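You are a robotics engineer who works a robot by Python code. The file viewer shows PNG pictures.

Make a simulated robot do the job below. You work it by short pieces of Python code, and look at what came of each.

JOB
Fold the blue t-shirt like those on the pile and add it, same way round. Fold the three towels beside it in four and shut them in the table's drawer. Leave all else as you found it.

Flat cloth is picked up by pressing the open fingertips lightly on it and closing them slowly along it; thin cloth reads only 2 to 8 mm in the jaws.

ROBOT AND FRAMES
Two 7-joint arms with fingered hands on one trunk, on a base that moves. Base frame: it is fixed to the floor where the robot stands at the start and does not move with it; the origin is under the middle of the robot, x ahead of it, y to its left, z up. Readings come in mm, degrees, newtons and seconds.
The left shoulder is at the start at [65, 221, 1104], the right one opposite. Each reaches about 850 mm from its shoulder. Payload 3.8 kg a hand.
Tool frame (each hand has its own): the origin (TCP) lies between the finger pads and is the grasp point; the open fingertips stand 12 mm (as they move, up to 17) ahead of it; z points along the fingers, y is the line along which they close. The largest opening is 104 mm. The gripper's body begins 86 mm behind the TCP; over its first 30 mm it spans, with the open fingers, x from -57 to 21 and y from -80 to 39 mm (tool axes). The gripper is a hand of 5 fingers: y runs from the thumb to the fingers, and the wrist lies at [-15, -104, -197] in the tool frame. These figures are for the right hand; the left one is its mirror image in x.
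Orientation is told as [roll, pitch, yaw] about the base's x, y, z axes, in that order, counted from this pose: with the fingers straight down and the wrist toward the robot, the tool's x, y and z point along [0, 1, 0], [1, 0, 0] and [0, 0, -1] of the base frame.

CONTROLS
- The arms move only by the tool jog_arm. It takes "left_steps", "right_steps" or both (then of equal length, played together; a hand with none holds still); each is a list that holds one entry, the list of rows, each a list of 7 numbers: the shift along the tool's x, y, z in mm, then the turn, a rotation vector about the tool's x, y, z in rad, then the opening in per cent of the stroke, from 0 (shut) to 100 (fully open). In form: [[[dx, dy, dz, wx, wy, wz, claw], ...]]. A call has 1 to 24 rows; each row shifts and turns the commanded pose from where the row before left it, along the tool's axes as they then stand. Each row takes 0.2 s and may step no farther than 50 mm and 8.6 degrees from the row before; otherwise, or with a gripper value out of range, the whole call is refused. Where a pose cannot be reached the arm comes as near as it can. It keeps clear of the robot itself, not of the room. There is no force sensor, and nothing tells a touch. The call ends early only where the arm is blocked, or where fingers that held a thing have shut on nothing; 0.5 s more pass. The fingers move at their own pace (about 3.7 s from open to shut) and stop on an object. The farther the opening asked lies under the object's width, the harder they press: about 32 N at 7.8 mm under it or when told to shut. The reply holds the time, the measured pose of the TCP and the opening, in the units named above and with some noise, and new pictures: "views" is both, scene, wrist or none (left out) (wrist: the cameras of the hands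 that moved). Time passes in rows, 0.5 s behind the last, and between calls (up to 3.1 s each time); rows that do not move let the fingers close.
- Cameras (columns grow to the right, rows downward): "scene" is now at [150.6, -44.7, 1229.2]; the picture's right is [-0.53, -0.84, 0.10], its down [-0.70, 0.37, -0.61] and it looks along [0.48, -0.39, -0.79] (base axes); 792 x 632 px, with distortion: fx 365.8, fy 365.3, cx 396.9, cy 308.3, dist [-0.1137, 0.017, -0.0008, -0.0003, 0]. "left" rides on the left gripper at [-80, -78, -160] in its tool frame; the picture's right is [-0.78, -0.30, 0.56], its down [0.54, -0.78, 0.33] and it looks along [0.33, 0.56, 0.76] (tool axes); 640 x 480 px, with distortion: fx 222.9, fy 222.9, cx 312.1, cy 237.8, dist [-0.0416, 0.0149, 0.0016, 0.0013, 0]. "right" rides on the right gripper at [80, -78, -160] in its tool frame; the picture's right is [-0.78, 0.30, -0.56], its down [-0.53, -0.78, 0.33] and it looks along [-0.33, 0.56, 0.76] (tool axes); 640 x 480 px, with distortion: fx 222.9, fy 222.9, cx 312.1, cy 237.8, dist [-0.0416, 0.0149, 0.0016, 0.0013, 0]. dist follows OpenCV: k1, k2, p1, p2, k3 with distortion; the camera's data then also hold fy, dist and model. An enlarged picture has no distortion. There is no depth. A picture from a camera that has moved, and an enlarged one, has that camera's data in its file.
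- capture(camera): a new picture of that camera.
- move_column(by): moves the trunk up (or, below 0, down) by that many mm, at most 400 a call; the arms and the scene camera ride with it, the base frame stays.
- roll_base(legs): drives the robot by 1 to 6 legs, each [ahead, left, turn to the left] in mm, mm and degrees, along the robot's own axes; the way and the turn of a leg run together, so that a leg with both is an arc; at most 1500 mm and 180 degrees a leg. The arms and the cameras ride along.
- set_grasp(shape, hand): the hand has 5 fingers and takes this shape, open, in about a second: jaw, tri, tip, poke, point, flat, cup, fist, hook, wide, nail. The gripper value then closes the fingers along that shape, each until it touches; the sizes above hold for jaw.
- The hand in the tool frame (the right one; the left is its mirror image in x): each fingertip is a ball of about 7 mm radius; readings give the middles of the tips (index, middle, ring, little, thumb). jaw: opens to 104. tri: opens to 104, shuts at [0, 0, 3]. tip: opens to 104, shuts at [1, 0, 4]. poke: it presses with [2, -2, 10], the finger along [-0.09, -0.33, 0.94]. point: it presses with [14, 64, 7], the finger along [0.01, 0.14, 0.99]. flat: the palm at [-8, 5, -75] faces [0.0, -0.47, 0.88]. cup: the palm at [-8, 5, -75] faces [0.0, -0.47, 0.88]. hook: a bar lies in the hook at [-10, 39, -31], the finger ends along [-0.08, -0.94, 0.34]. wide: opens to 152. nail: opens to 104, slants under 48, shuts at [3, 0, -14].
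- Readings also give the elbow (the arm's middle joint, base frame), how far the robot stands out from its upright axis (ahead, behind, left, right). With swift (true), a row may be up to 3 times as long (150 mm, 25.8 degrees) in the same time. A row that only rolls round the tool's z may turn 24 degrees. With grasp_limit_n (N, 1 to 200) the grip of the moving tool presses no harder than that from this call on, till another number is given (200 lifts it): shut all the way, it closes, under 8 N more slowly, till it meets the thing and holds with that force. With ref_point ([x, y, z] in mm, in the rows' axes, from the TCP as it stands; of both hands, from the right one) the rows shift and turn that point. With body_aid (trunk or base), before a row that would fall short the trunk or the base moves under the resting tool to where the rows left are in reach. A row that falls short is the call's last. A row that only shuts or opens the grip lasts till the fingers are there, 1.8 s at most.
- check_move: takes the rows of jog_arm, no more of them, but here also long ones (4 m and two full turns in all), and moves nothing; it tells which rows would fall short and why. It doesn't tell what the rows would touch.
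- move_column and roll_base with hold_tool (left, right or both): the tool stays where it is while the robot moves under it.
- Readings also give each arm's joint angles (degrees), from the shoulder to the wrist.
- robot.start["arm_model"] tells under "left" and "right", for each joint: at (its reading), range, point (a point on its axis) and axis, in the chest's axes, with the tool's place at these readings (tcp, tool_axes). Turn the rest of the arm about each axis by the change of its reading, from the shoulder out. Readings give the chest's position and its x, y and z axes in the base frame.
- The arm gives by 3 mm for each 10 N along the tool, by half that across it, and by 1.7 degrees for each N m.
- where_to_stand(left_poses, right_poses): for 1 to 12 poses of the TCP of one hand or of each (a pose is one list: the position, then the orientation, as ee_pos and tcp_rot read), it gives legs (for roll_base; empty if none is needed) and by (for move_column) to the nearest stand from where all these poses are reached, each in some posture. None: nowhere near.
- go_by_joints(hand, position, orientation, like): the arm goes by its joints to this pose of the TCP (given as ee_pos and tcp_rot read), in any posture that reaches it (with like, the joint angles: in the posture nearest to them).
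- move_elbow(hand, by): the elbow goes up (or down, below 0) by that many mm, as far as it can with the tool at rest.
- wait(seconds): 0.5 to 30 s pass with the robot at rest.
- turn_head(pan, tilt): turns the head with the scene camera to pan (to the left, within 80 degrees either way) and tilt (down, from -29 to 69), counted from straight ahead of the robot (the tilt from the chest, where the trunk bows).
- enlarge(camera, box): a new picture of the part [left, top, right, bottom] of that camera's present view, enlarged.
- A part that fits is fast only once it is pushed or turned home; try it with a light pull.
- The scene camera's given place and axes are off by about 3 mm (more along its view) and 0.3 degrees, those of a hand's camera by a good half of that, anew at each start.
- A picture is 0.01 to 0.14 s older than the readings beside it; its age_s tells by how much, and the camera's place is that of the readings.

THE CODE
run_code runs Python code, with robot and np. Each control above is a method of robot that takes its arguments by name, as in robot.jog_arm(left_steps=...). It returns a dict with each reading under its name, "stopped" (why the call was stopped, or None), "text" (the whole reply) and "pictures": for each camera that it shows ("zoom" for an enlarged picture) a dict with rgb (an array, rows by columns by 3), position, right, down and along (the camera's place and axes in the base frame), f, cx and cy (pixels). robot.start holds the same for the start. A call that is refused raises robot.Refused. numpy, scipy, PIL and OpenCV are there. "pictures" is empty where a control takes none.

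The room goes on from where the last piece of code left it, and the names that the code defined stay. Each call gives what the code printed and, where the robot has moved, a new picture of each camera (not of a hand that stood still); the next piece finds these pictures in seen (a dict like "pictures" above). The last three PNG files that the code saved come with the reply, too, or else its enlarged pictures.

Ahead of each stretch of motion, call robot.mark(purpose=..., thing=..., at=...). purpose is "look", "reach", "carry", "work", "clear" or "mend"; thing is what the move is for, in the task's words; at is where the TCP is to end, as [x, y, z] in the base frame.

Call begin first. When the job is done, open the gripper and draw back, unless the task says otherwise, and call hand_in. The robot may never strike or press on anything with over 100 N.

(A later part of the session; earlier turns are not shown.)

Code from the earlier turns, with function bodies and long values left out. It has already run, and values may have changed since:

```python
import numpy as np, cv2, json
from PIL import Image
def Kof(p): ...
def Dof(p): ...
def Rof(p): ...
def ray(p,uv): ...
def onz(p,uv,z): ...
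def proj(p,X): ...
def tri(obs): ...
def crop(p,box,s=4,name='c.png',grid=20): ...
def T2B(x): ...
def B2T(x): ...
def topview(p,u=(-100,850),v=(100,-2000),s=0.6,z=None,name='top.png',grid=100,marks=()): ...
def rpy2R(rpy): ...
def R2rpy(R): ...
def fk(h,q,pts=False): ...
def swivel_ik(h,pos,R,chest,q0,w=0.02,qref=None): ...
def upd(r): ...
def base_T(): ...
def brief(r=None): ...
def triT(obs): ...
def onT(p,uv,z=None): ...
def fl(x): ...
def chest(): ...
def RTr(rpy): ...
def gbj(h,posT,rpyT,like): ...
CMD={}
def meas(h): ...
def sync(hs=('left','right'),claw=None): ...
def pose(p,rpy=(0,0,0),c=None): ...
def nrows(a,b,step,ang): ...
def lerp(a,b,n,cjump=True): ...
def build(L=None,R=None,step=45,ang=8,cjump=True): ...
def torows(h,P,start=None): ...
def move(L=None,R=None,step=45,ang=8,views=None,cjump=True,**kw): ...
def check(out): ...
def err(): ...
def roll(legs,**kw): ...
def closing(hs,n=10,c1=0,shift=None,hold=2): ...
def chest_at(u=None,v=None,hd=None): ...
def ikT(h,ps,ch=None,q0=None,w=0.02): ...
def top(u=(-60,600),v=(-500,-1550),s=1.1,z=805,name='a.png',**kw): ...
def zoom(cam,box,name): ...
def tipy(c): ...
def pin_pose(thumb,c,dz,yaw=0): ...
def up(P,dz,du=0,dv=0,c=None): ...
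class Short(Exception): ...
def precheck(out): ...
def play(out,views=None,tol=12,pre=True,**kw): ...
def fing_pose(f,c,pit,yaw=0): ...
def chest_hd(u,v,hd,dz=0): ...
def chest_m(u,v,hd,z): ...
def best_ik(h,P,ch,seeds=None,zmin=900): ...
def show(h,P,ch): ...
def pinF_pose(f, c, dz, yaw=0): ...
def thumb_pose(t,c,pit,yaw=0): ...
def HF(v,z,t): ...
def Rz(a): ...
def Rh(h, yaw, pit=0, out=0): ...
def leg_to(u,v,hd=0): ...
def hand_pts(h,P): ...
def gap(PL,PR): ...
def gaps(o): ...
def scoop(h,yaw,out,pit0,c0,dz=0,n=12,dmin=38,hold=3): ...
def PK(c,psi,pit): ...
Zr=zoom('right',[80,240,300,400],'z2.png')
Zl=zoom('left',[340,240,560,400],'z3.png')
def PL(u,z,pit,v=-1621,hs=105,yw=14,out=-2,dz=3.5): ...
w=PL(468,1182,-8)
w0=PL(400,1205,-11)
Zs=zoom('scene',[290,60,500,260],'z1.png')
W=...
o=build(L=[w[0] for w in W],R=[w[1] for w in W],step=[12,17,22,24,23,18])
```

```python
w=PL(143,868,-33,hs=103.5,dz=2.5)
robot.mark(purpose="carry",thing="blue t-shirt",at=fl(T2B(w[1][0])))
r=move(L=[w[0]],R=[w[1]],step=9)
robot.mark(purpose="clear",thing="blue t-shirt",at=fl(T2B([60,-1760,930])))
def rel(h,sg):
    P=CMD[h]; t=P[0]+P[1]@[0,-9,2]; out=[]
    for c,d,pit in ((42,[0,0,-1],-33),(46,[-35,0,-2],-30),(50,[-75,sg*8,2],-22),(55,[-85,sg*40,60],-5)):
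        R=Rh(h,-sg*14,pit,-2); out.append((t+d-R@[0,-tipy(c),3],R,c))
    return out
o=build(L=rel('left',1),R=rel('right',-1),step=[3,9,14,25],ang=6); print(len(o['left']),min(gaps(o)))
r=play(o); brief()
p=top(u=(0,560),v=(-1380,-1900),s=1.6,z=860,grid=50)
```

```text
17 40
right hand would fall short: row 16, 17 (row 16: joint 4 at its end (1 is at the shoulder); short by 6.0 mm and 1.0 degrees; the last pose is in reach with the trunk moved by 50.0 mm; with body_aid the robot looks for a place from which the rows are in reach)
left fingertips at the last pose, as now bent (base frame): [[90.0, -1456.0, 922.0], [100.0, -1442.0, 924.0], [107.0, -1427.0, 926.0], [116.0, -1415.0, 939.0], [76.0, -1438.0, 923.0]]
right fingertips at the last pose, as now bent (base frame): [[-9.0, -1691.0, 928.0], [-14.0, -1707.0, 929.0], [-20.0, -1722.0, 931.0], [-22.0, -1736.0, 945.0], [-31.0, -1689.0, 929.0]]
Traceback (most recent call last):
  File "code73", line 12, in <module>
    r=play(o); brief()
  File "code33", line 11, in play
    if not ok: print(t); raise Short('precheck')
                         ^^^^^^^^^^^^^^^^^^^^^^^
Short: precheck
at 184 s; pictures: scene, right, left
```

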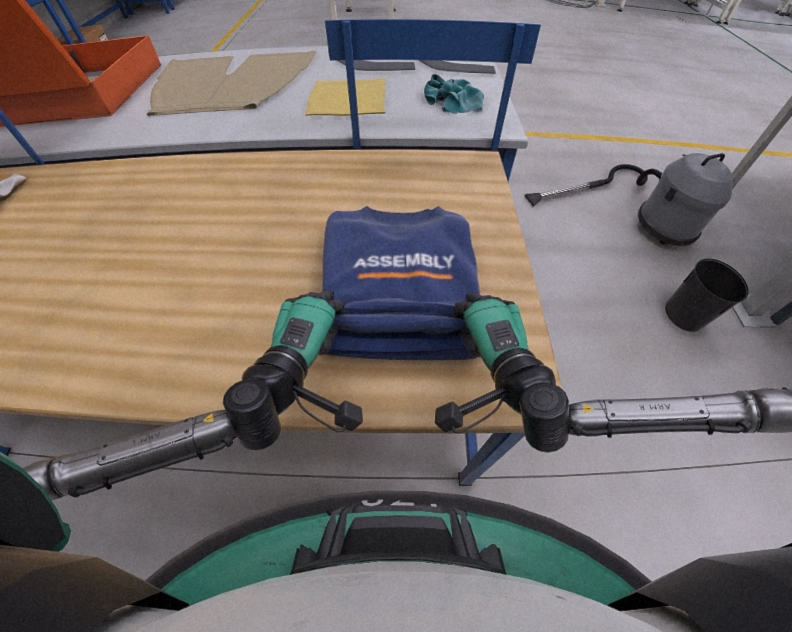

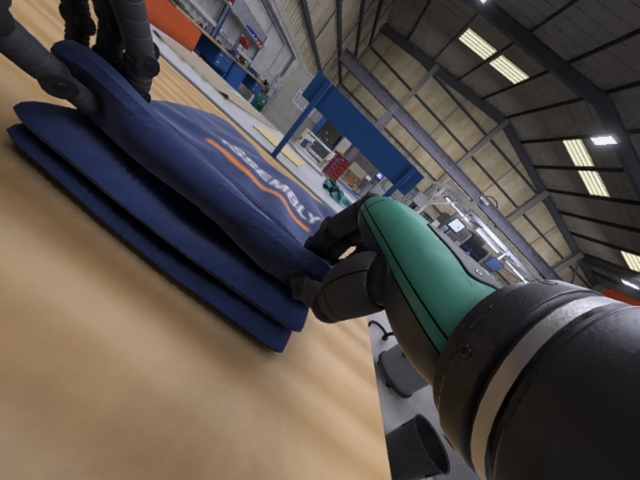

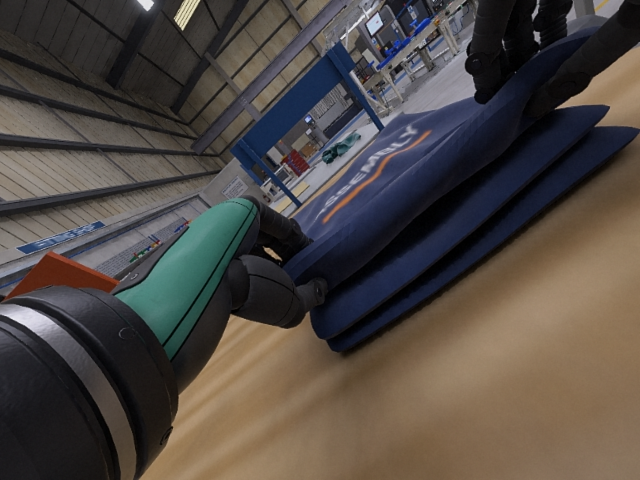

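```python
def rel(h,sg):
    P=CMD[h]; t=P[0]+P[1]@[0,-9,2]; out=[]
    for c,d,pit,yw in ((42,[0,0,-1],-33,14),(46,[-35,0,-2],-30,14),(50,[-72,sg*10,2],-22,16),(55,[-62,sg*90,50],0,30)):
        R=Rh(h,-sg*yw,pit,-2); out.append((t+d-R@[0,-tipy(c),3],R,c))
    return out
o=build(L=rel('left',1),R=rel('right',-1),step=[3,9,14,25],ang=6); print(len(o['left']),min(gaps(o)))
r=play(o); brief()
p=top(u=(0,560),v=(-1380,-1900),s=1.6,z=860,grid=50)
```

```text
19 40
t 188.5 stopped None base(T) [ -263.8 -1624.      0.4] chest z 1241.0
  left T [  105.8 -1443.    912.2] rpyT [  1.9   0.  -30.3] open 55.8 q [ 35.  75. -57. 136.  41. -52.  36.] elb [ -175. -1123.  1162.]
  right T [  105.7 -1797.8   917.5] rpyT [-2.  -0.1 30. ] open 56.8 q [ 76.  79. -99. 137.  40. -47.  45.] elb [ -154. -2121.  1209.]
at 189 s; pictures: scene, right, left, a.png
```

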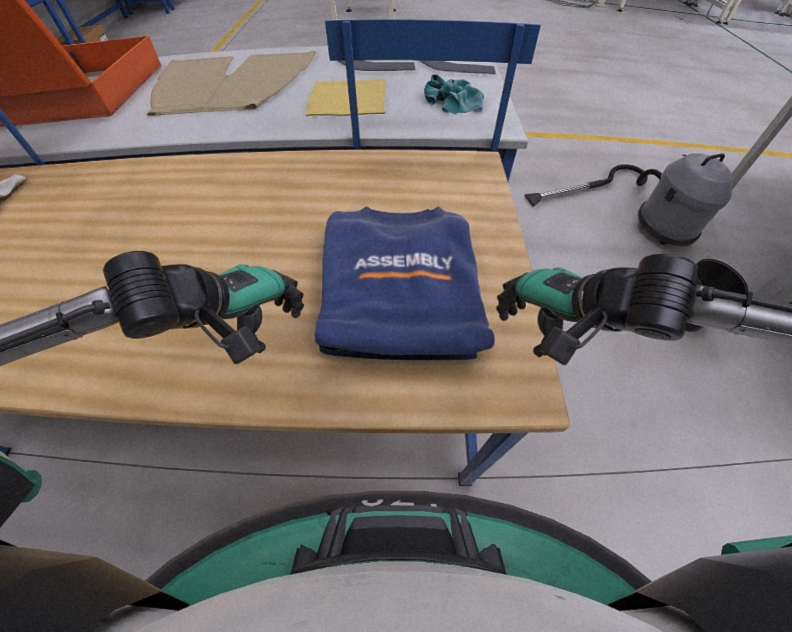

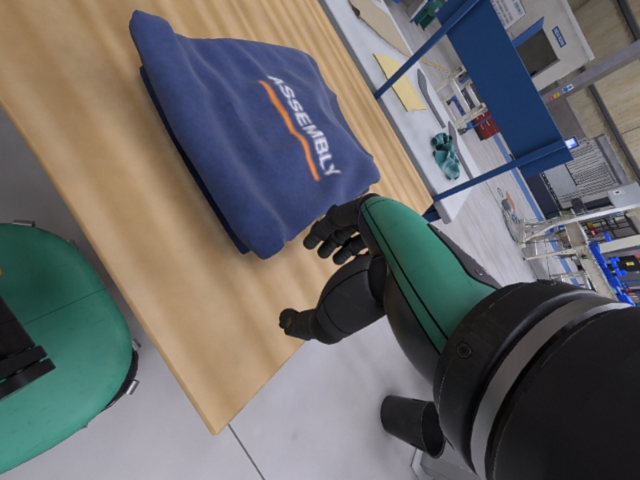

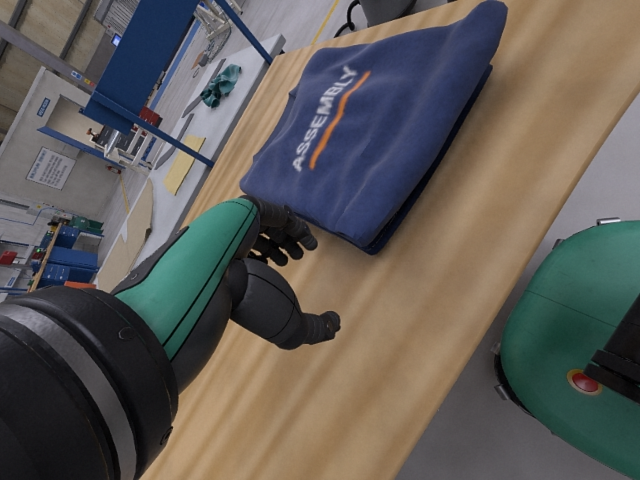

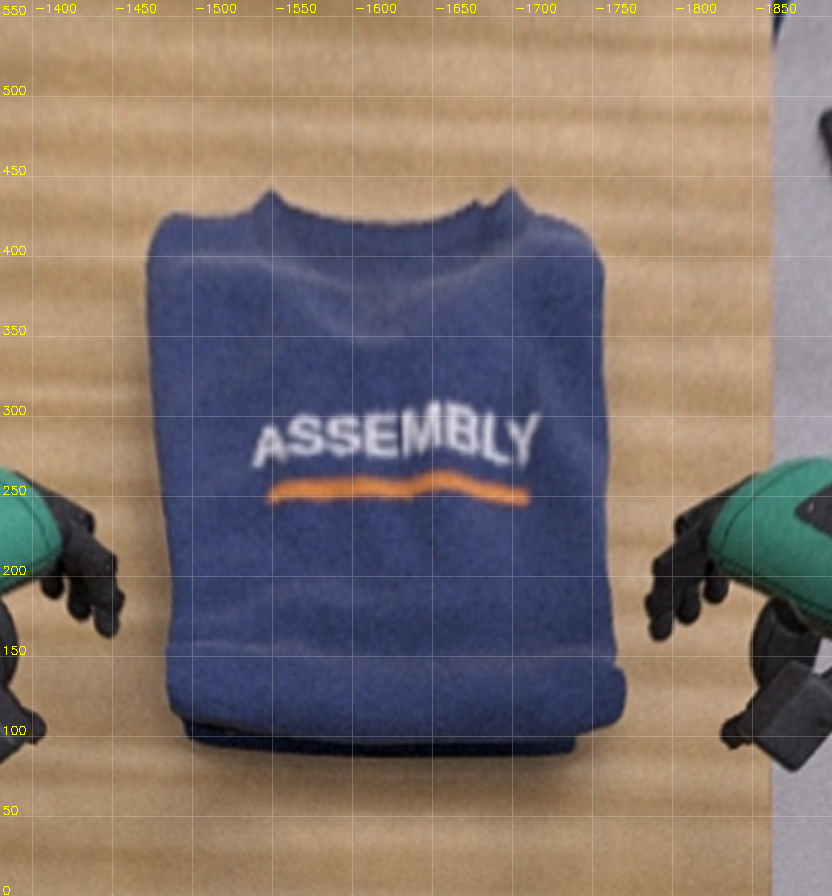

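```python
S15=dict(seen)
Zs=zoom('scene',[295,195,515,370],'z1.png'); Zr=zoom('right',[90,0,430,270],'z2.png'); Zl=zoom('left',[200,0,540,270],'z3.png')
print('A',triT([(S15['scene'],(357,266)),(S15['left'],(296,166)),(S15['right'],(272,78))]))
print('bar ends',triT([(S15['scene'],(360,277)),(S15['left'],(311,168)),(S15['right'],(261,82))]),triT([(S15['scene'],(450,277)),(S15['left'],(368,72)),(S15['right'],(318,180))]))
```

```text
A (array([  260.1, -1544.8,   877.4]), array([0.5, 0.5, 0.1]))
bar ends (array([  237.5, -1550.6,   873.1]), array([0.9, 1.7, 1.4])) (array([  240.8, -1707.7,   869.9]), array([1. , 1.8, 0.8]))
at 189 s; pictures: z1.png, z2.png, z3.png
```

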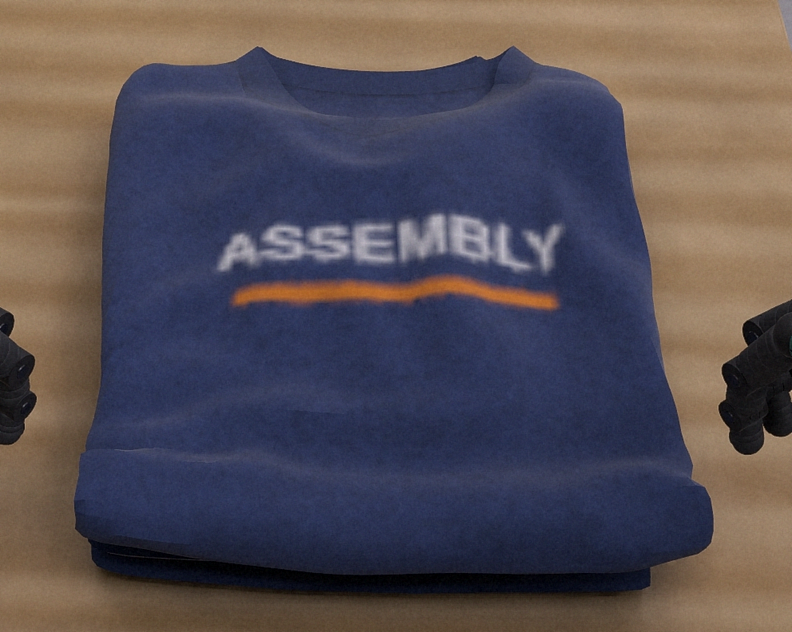

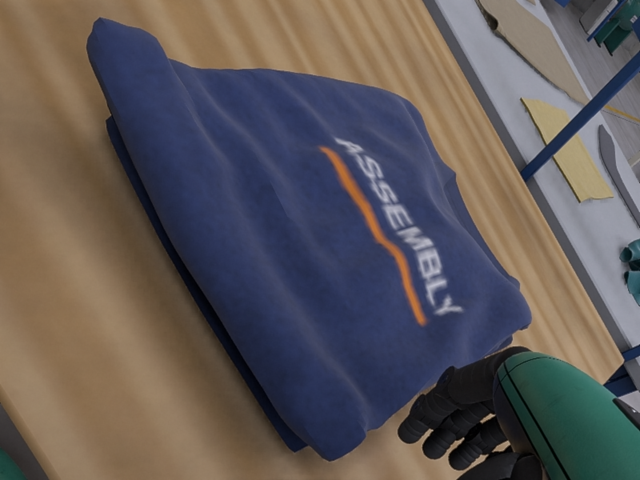

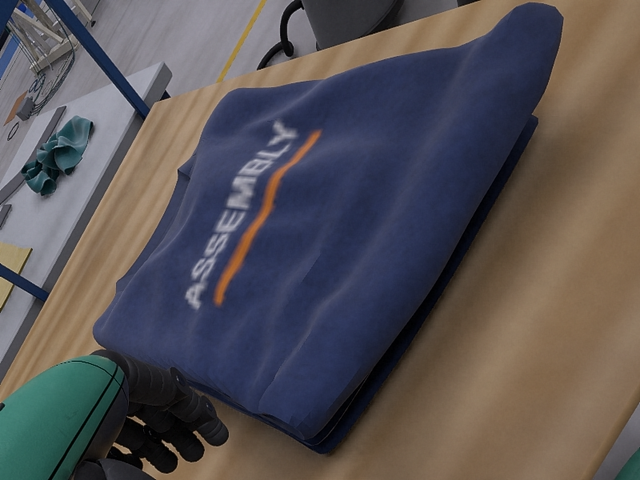

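```python
robot.mark(purpose="clear",thing="blue t-shirt",at=fl(T2B([130,-1950,1010])))
r=move(L=[pose([130,-1290,1010],Rh('left',-15,10,10),55)],R=[pose([130,-1955,1010],Rh('right',15,10,10),55)],step=35)
robot.mark(purpose="reach",thing="towels",at=fl(T2B([100,-800,1010])))
r=roll([leg_to(-295,-470,0)]); brief()
```

```text
t 197.2 stopped None base(T) [-308.5 -504.7    1. ] chest z 1241.0
  left T [  84.5 -167.7 1010.2] rpyT [-10.1   9.9 -14.7] open 55.8 q [ 43.  95. -46. 120.  94. -55.  14.] elb [-277.   13. 1257.]
  right T [  91.1 -832.3 1010.4] rpyT [10.2  9.8 15.7] open 56.8 q [ 85.  96. -86. 121.  92. -57.  13.] elb [ -270. -1015.  1241.]
at 197 s; pictures: scene, right, left
```

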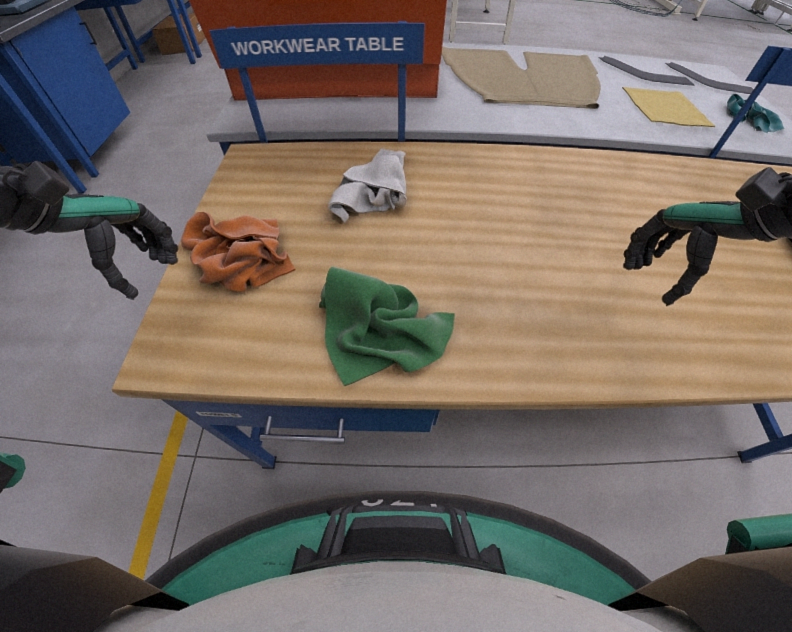

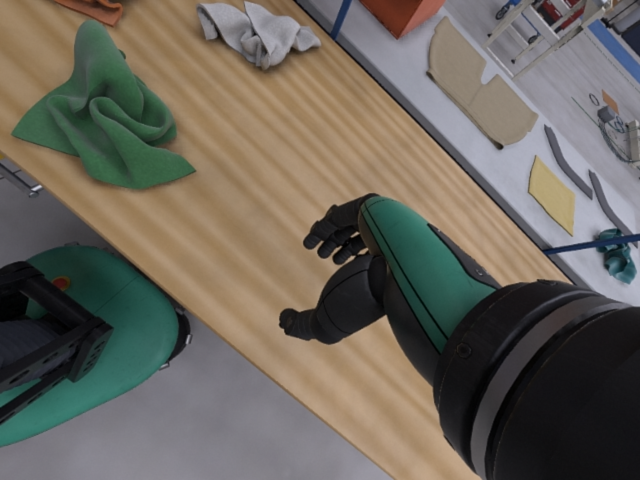

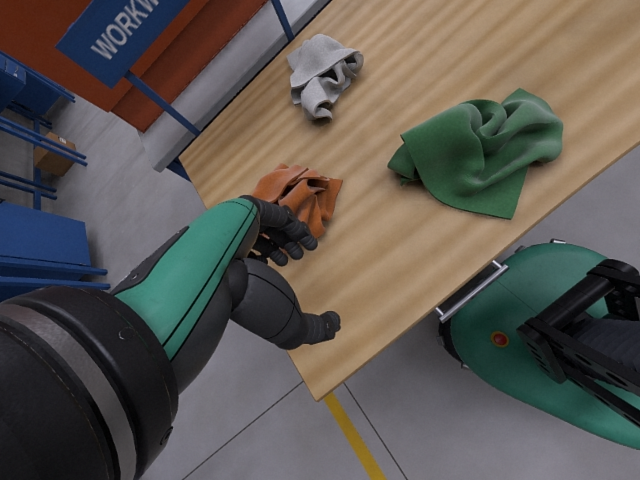

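```python
S16=dict(seen)
Gs=zoom('scene',[300,255,470,395],'z1.png'); Gl=zoom('left',[375,75,575,230],'z2.png'); Gr=zoom('right',[0,10,240,200],'z3.png')
```

```text
at 197 s; pictures: z1.png, z2.png, z3.png
```

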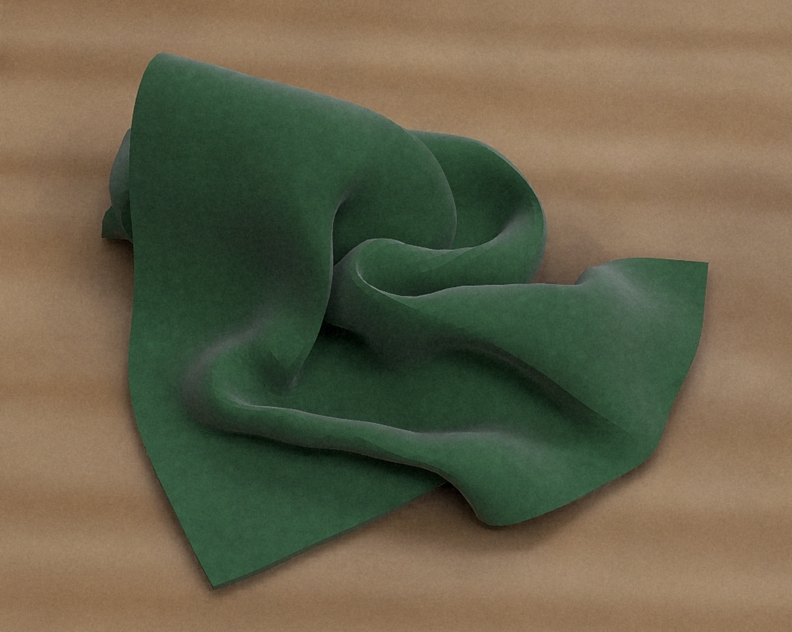

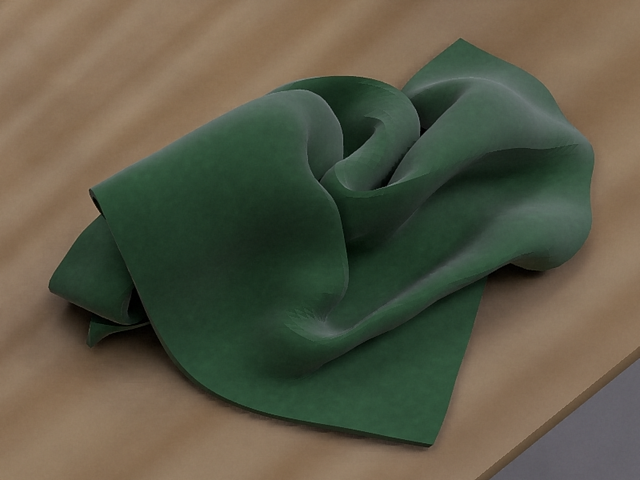

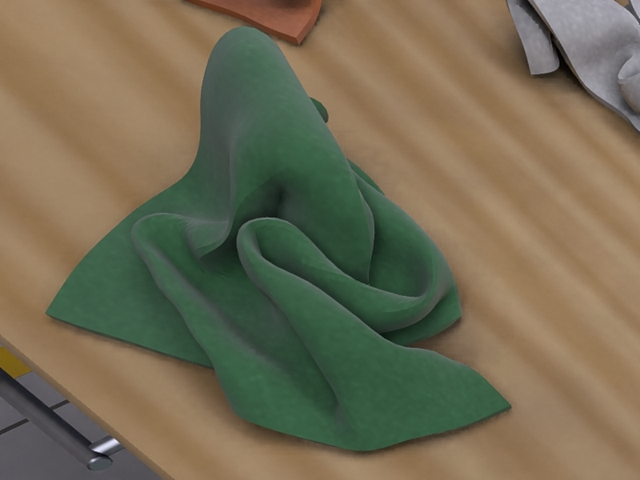

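```python
Os=zoom('scene',[170,195,305,303],'z1.png'); Ys=zoom('scene',[315,140,425,228],'z2.png'); Yl=zoom('left',[265,25,395,130],'z3.png')
```

```text
at 197 s; pictures: z1.png, z2.png, z3.png
```

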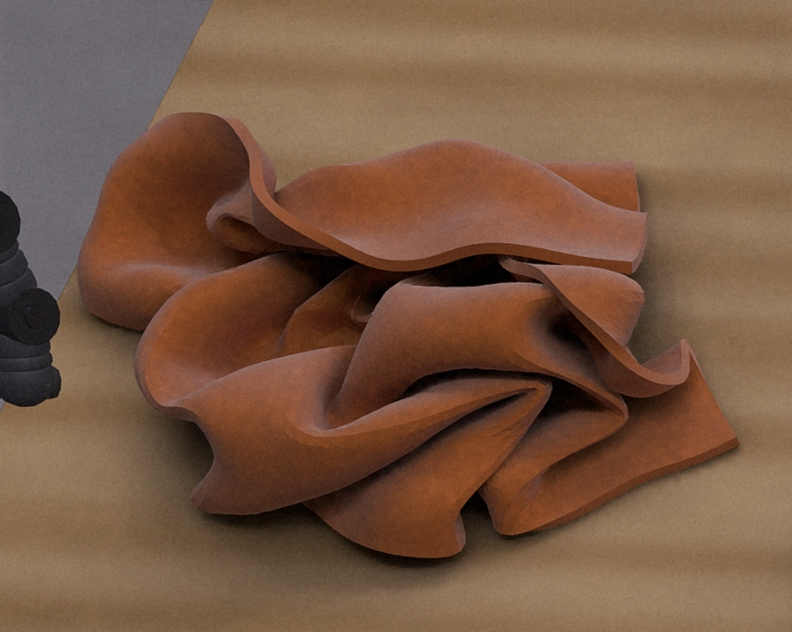

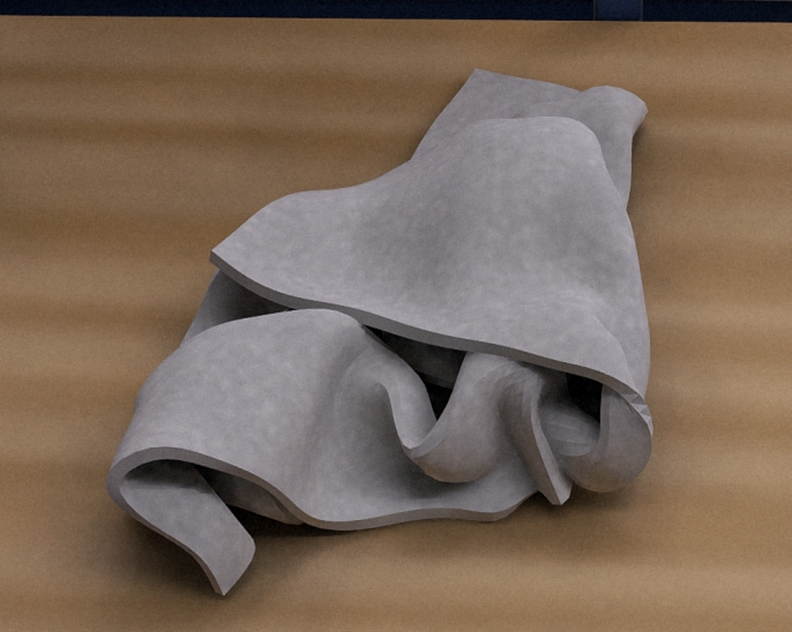

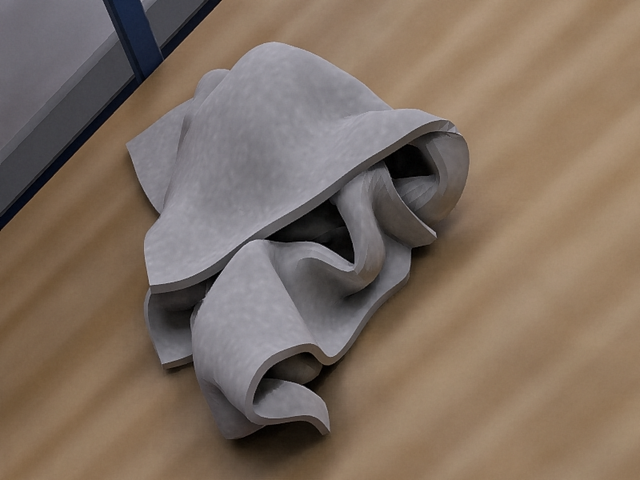

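```python
def T3(name,*obs):
    X,e=triT(list(obs)); print(name,X,e); return X
A=T3('A',(Gs,(213,585)),(Gl,(432,444)),(Gr,(48,313)))
B=T3('B',(Gs,(708,263)),(Gl,(461,39)),(Gr,(511,407)))
C=T3('C',(Gs,(102,237)),(Gl,(90,346)))
print('A edges',onT(Gs,(440,482),808),onT(Gs,(135,415),810),onT(Gl,(487,280),808),onT(Gl,(250,410),810))
print('B edges',onT(Gs,(697,355),810),onT(Gs,(650,460),810),onT(Gs,(625,258),815),onT(Gr,(440,428),810),onT(Gr,(465,368),815))
print('D?',onT(Gr,(462,318),808))
a=topview(Gs,u=(0,380),v=(-300,-660),s=2,z=810,name=None,grid=50); b=topview(Gr,u=(0,380),v=(-300,-660),s=2,z=810,name=None,grid=50)
Image.fromarray(np.hstack([a,b])).save('a.png')
```

```text
A [  21.2 -411.4  812.9] [0.7 0.5 0.7]
B [ 163.3 -598.8  815. ] [1.9 1.2 1. ]
C [ 173.8 -349.6  810.7] [1.1 1.1]
A edges [  65.2 -491.1  808. ] [  90.4 -373.5  810. ] [  61.7 -496.8  808. ] [  87.9 -375.5  810. ]
B edges [ 121.2 -590.9  810. ] [  74.9 -570.1  810. ] [ 163.3 -563.9  815. ] [ 121.1 -582.1  810. ] [ 162.7 -559.2  815. ]
D? [ 192.  -522.6  808. ]
at 197 s; pictures: a.png
```

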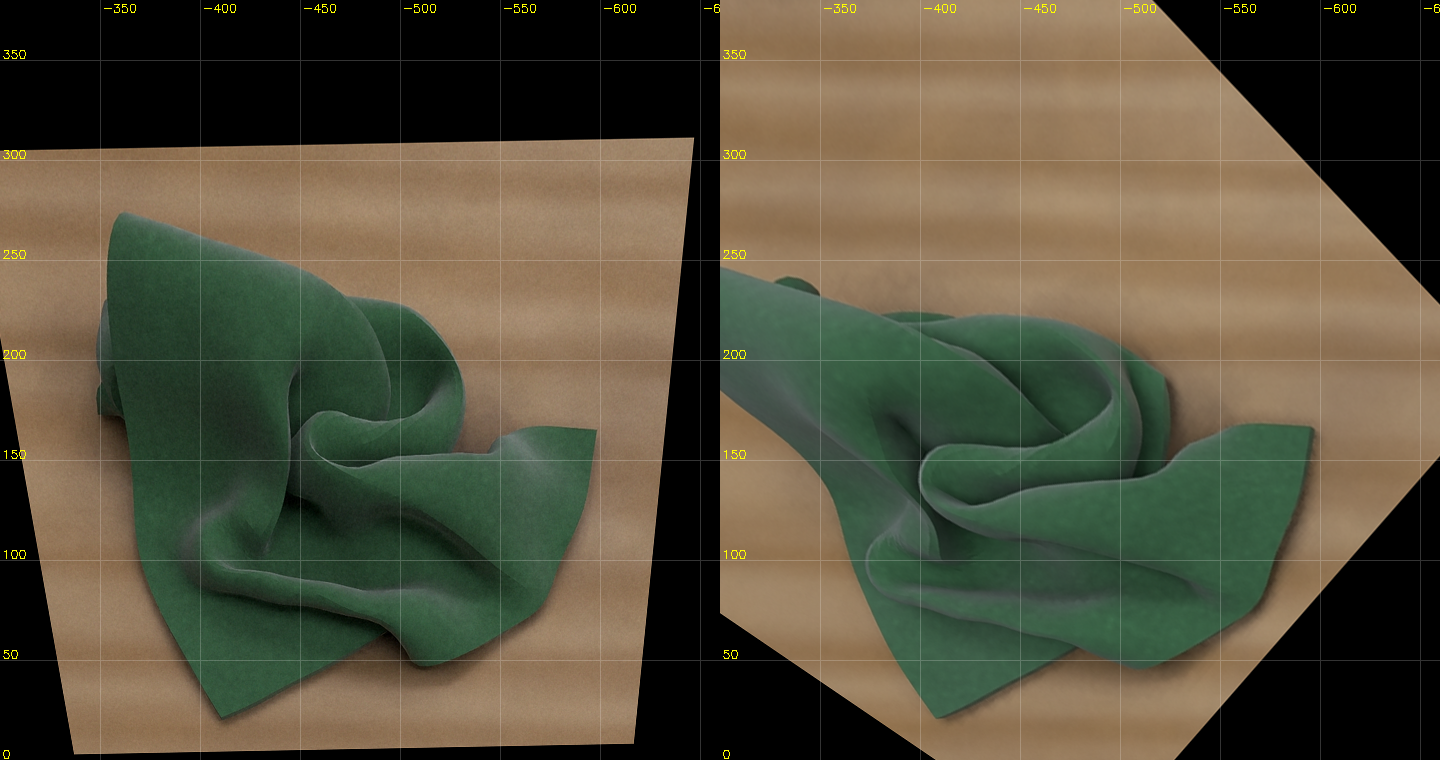

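```python
def straddle(h,thumb,yaw,c,pit,z,out=0):
    R=Rh(h,yaw,pit,out); p=np.array([thumb[0],thumb[1],0.])-R@[0,-tipy(c),3.2]; p[2]=z
    return (p,R,c)
gL=straddle('left',(24,-416),-5,34,-1.5,811); gR=straddle('right',(149,-601),105,40,-2.5,816)
print(gL[0],gR[0],gap(gL,gR))
robot.mark(purpose="reach",thing="green towel",at=fl(T2B(gL[0])))
o=build(L=[up(gL,110,15,40),up(gL,50)],R=[up(gR,110,0,-40),up(gR,50)],step=[32,20]); print(len(o['left']),min(gaps(o)))
r=play(o); err()
```

```text
[  48.8 -418.2  811. ] [ 141.8 -574.   816. ] 103.37394787180705
16 103
  left meas-cmd [-0.4  1.  -0.3] deg [ 0.2 -0.  -0.1] open 36.0 tips [[-5.9, 25.7, 4.4], [10.7, 25.1, 2.9], [28.8, 24.5, 0.2], [42.3, 26.0, -11.6], [0.0, -24.4, 2.7]]
  right meas-cmd [ 0.2  1.  -0.2] deg [-0.  -0.  -0.2] open 40.5 tips [[5.9, 27.7, 4.0], [-10.6, 28.0, 4.2], [-27.3, 29.0, -0.2], [-42.5, 31.3, -12.4], [-0.1, -28.1, 2.8]]
at 201 s; pictures: scene, right, left
```

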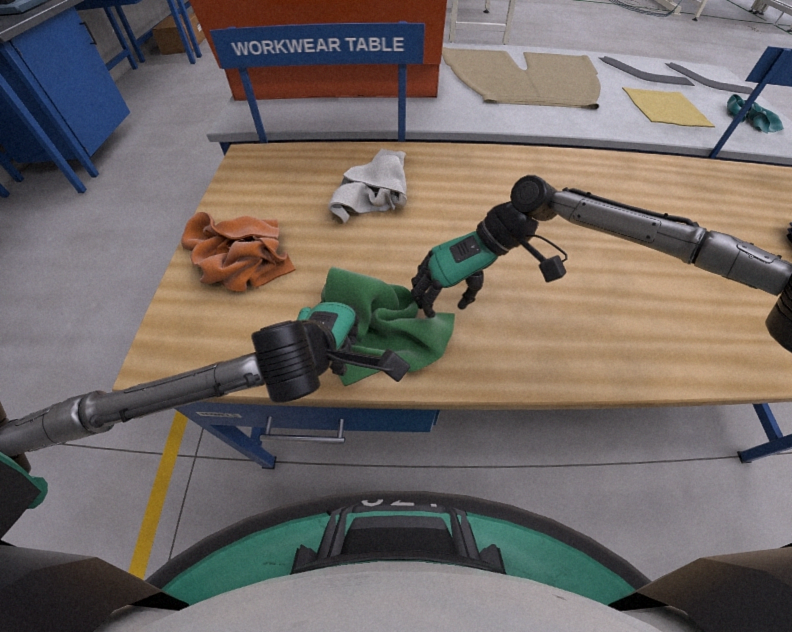

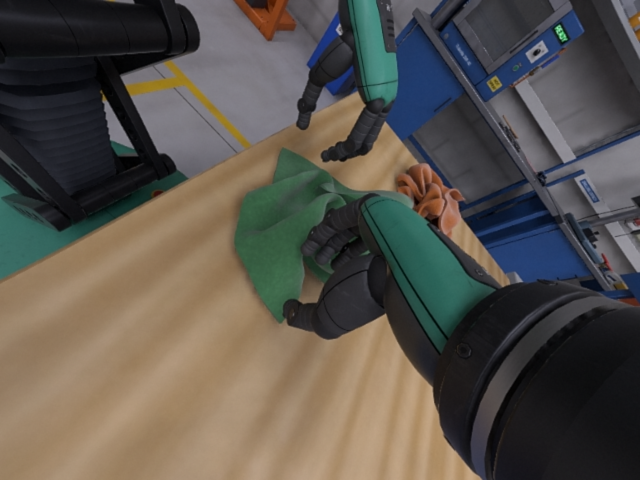

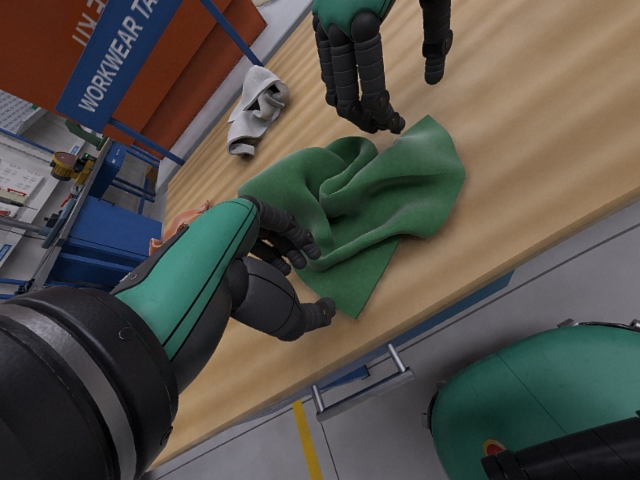

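```python
S17=dict(seen)
A2=onT(S17['left'],(356,319),805); B2=onT(S17['right'],(280,324),813)
print(A2,B2); T3('A',(S17['left'],(356,319)),(S17['right'],(282,148))); T3('B',(S17['left'],(429,115)),(S17['right'],(280,324)))
```

```text
[  18.3 -412.6  805. ] [ 162.6 -598.2  813. ]
A [  18.4 -413.8  812.6] [2.5 2.5]
B [ 160.8 -599.4  812.1] [2.2 2.2]
at 201 s; pictures: none, as the robot has not moved
```

```python
gL=up(gL,0.5,-2,-1)
r=move(L=[up(gL,18),gL],R=[up(gR,18),gR],step=[16,6]); err()
```

```text
left meas-cmd [-0.4  0.3  4.2] deg [-0.  -0.5 -0.1] open 35.7 tips [[-5.9, 25.7, 4.4], [10.7, 25.1, 2.9], [28.8, 24.5, 0.2], [42.3, 26.0, -11.6], [0.0, -24.4, 2.7]]
  right meas-cmd [-0.   1.4  3.3] deg [ 0.4 -0.1 -0.2] open 41.1 tips [[5.9, 27.7, 4.0], [-10.8, 28.8, 3.4], [-27.3, 29.0, -0.2], [-42.5, 31.3, -12.4], [0.3, -28.4, 3.0]]
at 203 s; pictures: scene, right, left
```

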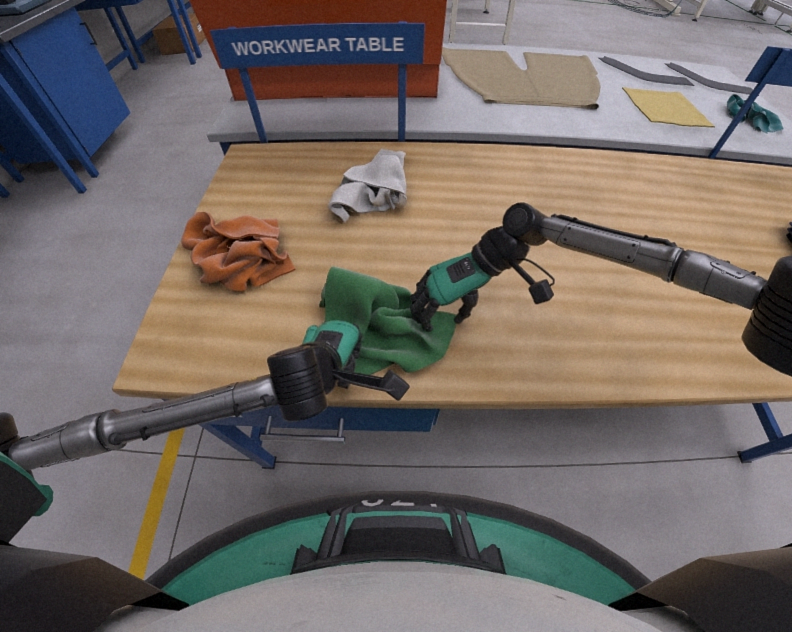

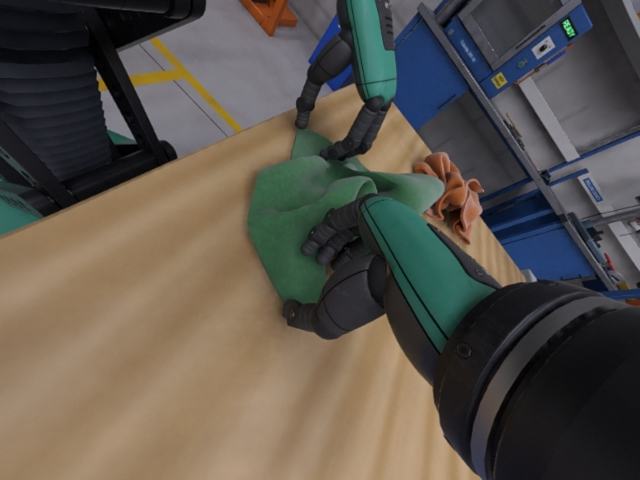

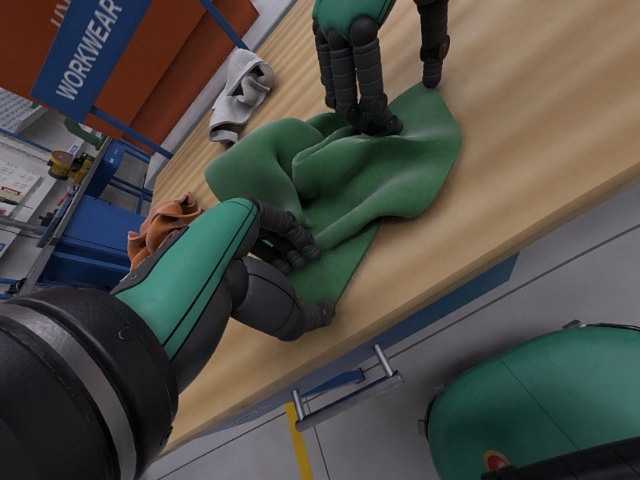

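```python
robot.mark(purpose="work",thing="green towel",at=fl(T2B(gL[0]+[0,0,60])))
o=closing(('left','right'),n=9,hold=3); o['left']=[up(P,1.5) for P in o['left']]; o['right']=[up(P,0.7) for P in o['right']]
r=play(o,grasp_limit_n=12); err()
r=move(L=[up(CMD['left'],15),up(CMD['left'],60)],R=[up(CMD['right'],15),up(CMD['right'],60)],step=[8,15]); err()
z=zoom('left',[230,170,450,370],'z2.png'); z=zoom('right',[190,170,410,370],'z3.png')
```

```text
left meas-cmd [-0.2  0.   3. ] deg [-0.  -0.4 -0.1] open 12.2 tips [[-5.9, 12.3, 3.0], [10.9, 11.1, 1.8], [28.1, 8.1, 0.7], [43.3, 9.8, -11.7], [-0.5, -5.6, 0.0]]
  right meas-cmd [0.6 1.6 2.4] deg [ 0.3 -0.1 -0.2] open 12.9 tips [[6.3, 10.2, 2.6], [-10.4, 13.5, 2.5], [-27.8, 8.6, -0.4], [-42.4, 11.4, -11.7], [2.8, -4.2, 0.0]]
  left meas-cmd [-1.3  1.   0. ] deg [ 0.2 -0.  -0.1] open 8.8 tips [[-6.3, 9.9, 4.4], [10.2, 9.8, 2.2], [27.7, 7.0, 1.6], [41.6, 9.7, -12.0], [-0.7, -4.9, 0.6]]
  right meas-cmd [ 0.4  0.8 -0.3] deg [-0.  -0.  -0.2] open 8.2 tips [[6.0, 10.6, 4.1], [-11.1, 10.1, 2.5], [-26.9, 6.8, -0.6], [-42.5, 9.3, -11.8], [0.7, -5.1, 0.7]]
at 207 s; pictures: scene, right, left, z2.png, z3.png
```

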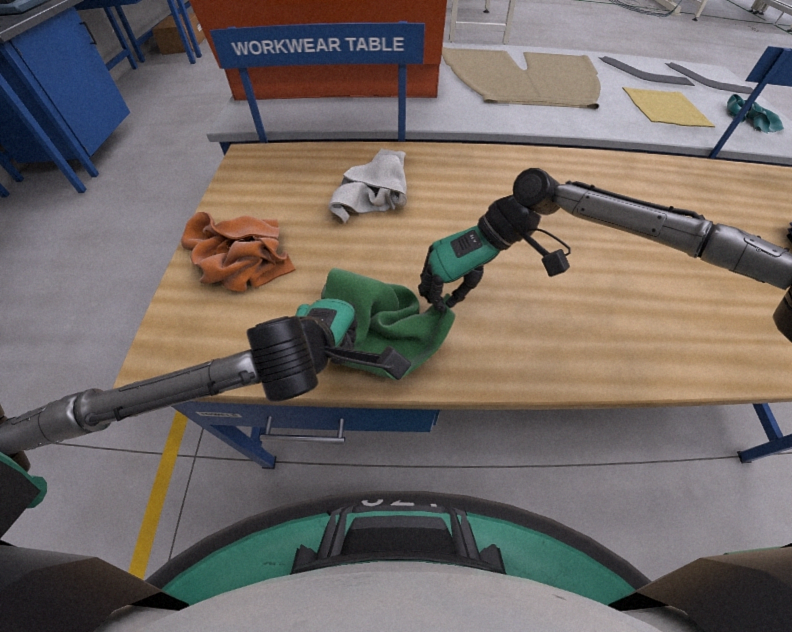

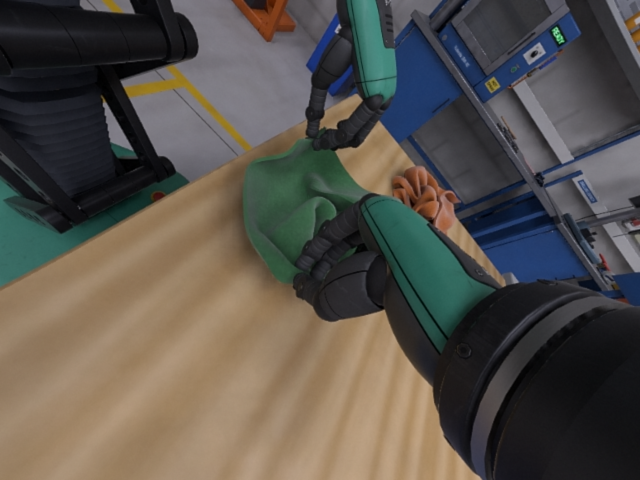

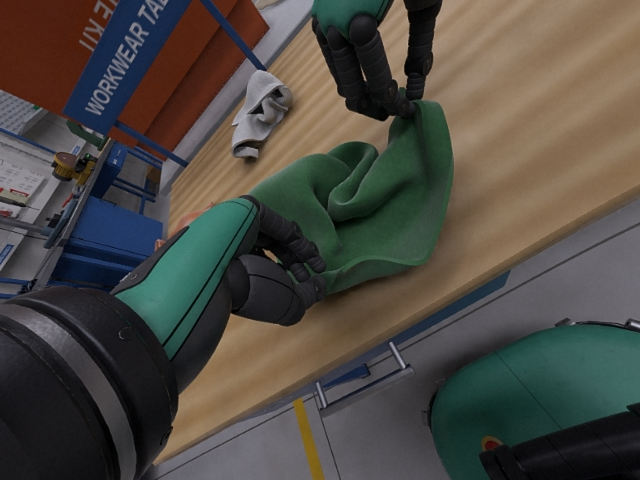

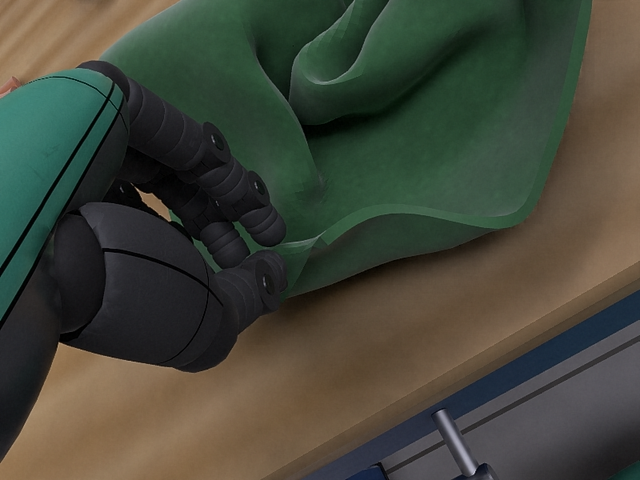

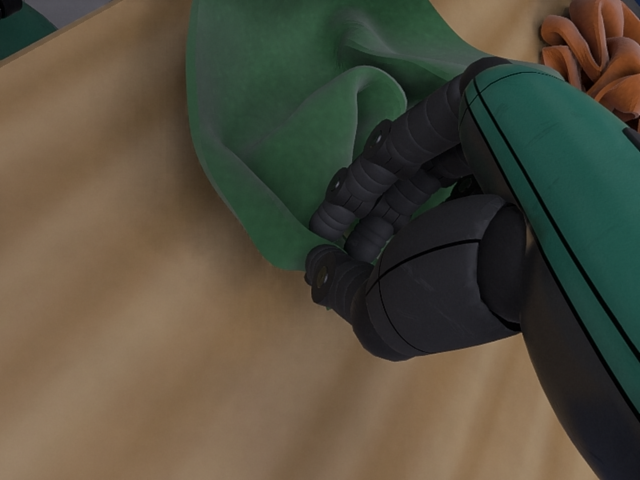

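```python
def TW(u,v,z,sep,pit=0,yw=10,out=12,dz=2.5,psi=0):
    d=Rz(psi)@[0,sep/2,0]; c=np.array([u,v,z],float)
    return pose(c+d-[0,0,dz],Rh('left',psi-yw,pit,out)),pose(c-d+[0,0,dz],Rh('right',psi+yw,pit,out))
w=TW(200,-505,1300,240,-15)
robot.mark(purpose="work",thing="green towel",at=fl(T2B(w[0][0])))
m=(pose([110,-400,1060],Rh('left',-10,-5,6)),pose([175,-610,1065],Rh('right',55,-5,6)))
o=build(L=[m[0],w[0]],R=[m[1],w[1]],step=25); print(len(o['left']),min(gaps(o)))
r=play(o); err()
```

```text
19 111
  left meas-cmd [-0.3 -0.3  0.1] deg [-0.  0.  0.] open 7.8 tips [[-6.3, 9.9, 4.4], [10.9, 8.6, 2.3], [27.7, 7.0, 1.6], [43.3, 8.2, -11.5], [-0.3, -3.6, 1.6]]
  right meas-cmd [0.5 0.9 0.4] deg [-0.1 -0.  -0. ] open 4.8 tips [[6.7, 10.5, 4.1], [-11.1, 9.3, 4.5], [-27.7, 4.4, -0.4], [-42.7, 6.2, -12.3], [-0.8, -4.2, 1.2]]
at 211 s; pictures: scene, right, left
```

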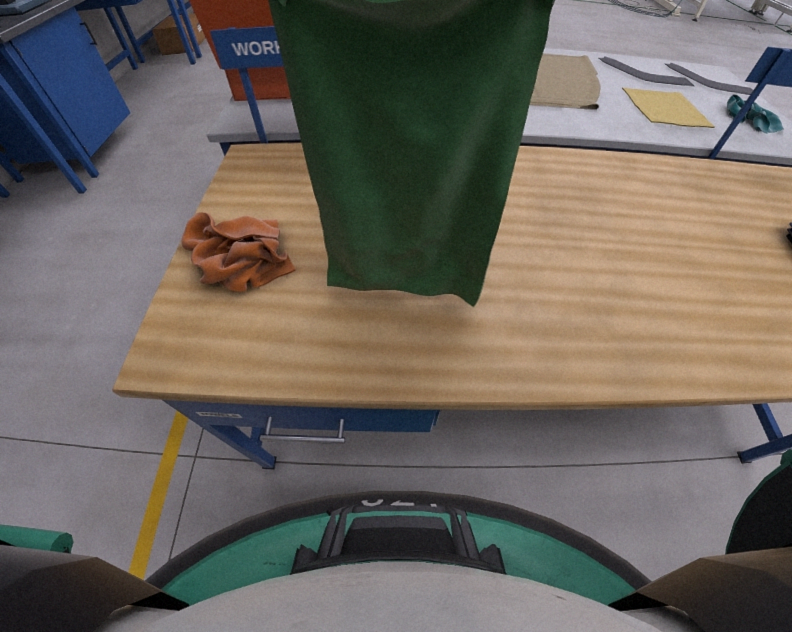

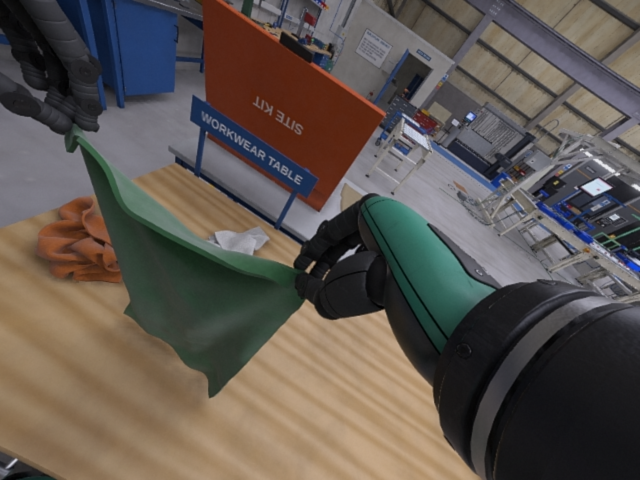

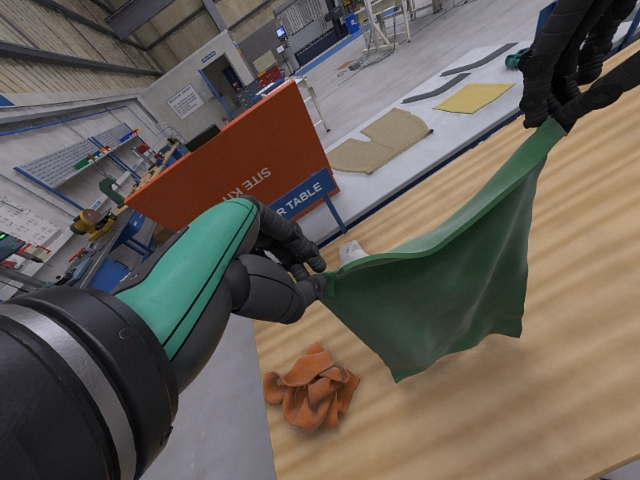

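```python
S18=dict(seen)
T3('BL',(S18['scene'],(328,286)),(S18['left'],(396,383)),(S18['right'],(124,313)))
T3('BR',(S18['scene'],(474,306)),(S18['left'],(520,338)),(S18['right'],(211,398)))
z=zoom('left',[480,60,620,165],'z1.png'); z=zoom('right',[20,80,160,185],'z2.png'); z=zoom('right',[230,220,370,325],'z3.png')
```

```text
BL [ 212.9 -362.   829.7] [2.6 3.  5.3]
BR [ 165.5 -630.6  837.3] [2.  5.6 6.1]
at 214 s; pictures: z1.png, z2.png, z3.png
```

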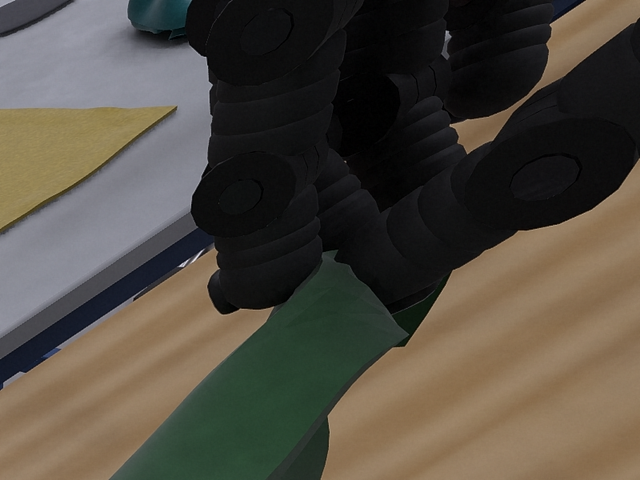

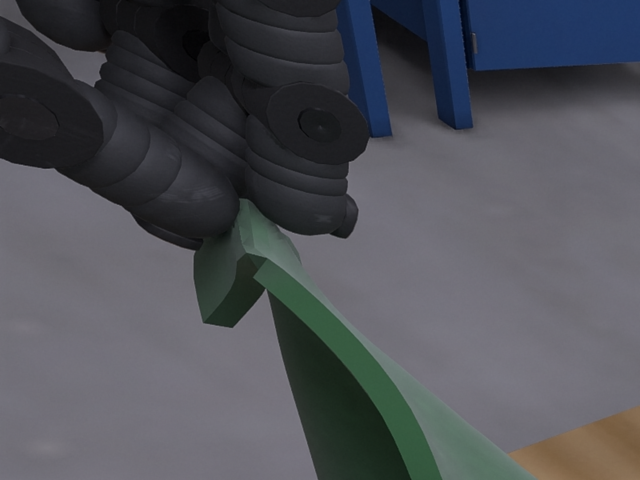

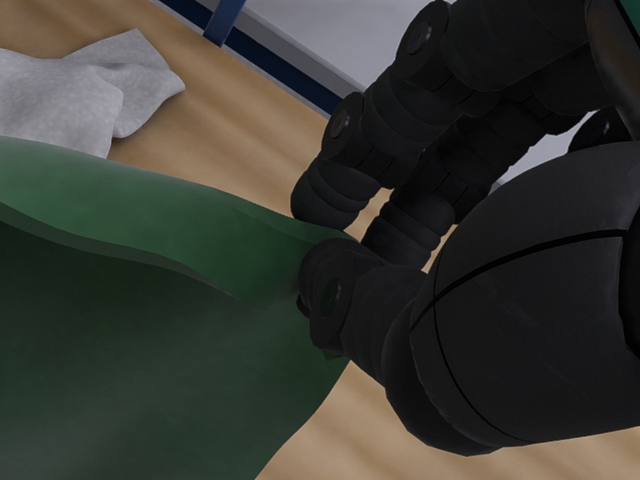

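```python
V=-515
W=[TW(335,V,1290,243,-24),TW(305,V,1255,243,-22),TW(225,V,1200,243,-15),TW(140,V,1125,243,-3),TW(55,V,1050,243,10)]
robot.mark(purpose="work",thing="green towel",at=fl(T2B(W[-1][0][0])))
o=build(L=[w[0] for w in W],R=[w[1] for w in W],step=[24,16,22,24,24]); print(len(o['left']))
r=play(o); err()
p=top(u=(-40,460),v=(-250,-800),s=1.6,z=808,grid=50)
```

```text
24
  left meas-cmd [-0.2  0.6 -0.5] deg [ 0.  -0.3 -0. ] open 3.4 tips [[-6.6, 10.1, 5.7], [9.9, 4.8, 2.2], [28.5, 2.7, 0.6], [42.6, 4.6, -12.0], [-0.6, -3.4, 1.2]]
  right meas-cmd [ 0.3  0.1 -0.1] deg [-0.   0.1  0.2] open 4.4 tips [[6.7, 10.5, 4.1], [-10.9, 9.2, 4.5], [-27.7, 4.4, -0.4], [-42.7, 6.2, -12.3], [-0.8, -4.2, 1.2]]
at 220 s; pictures: scene, right, left, a.png
```

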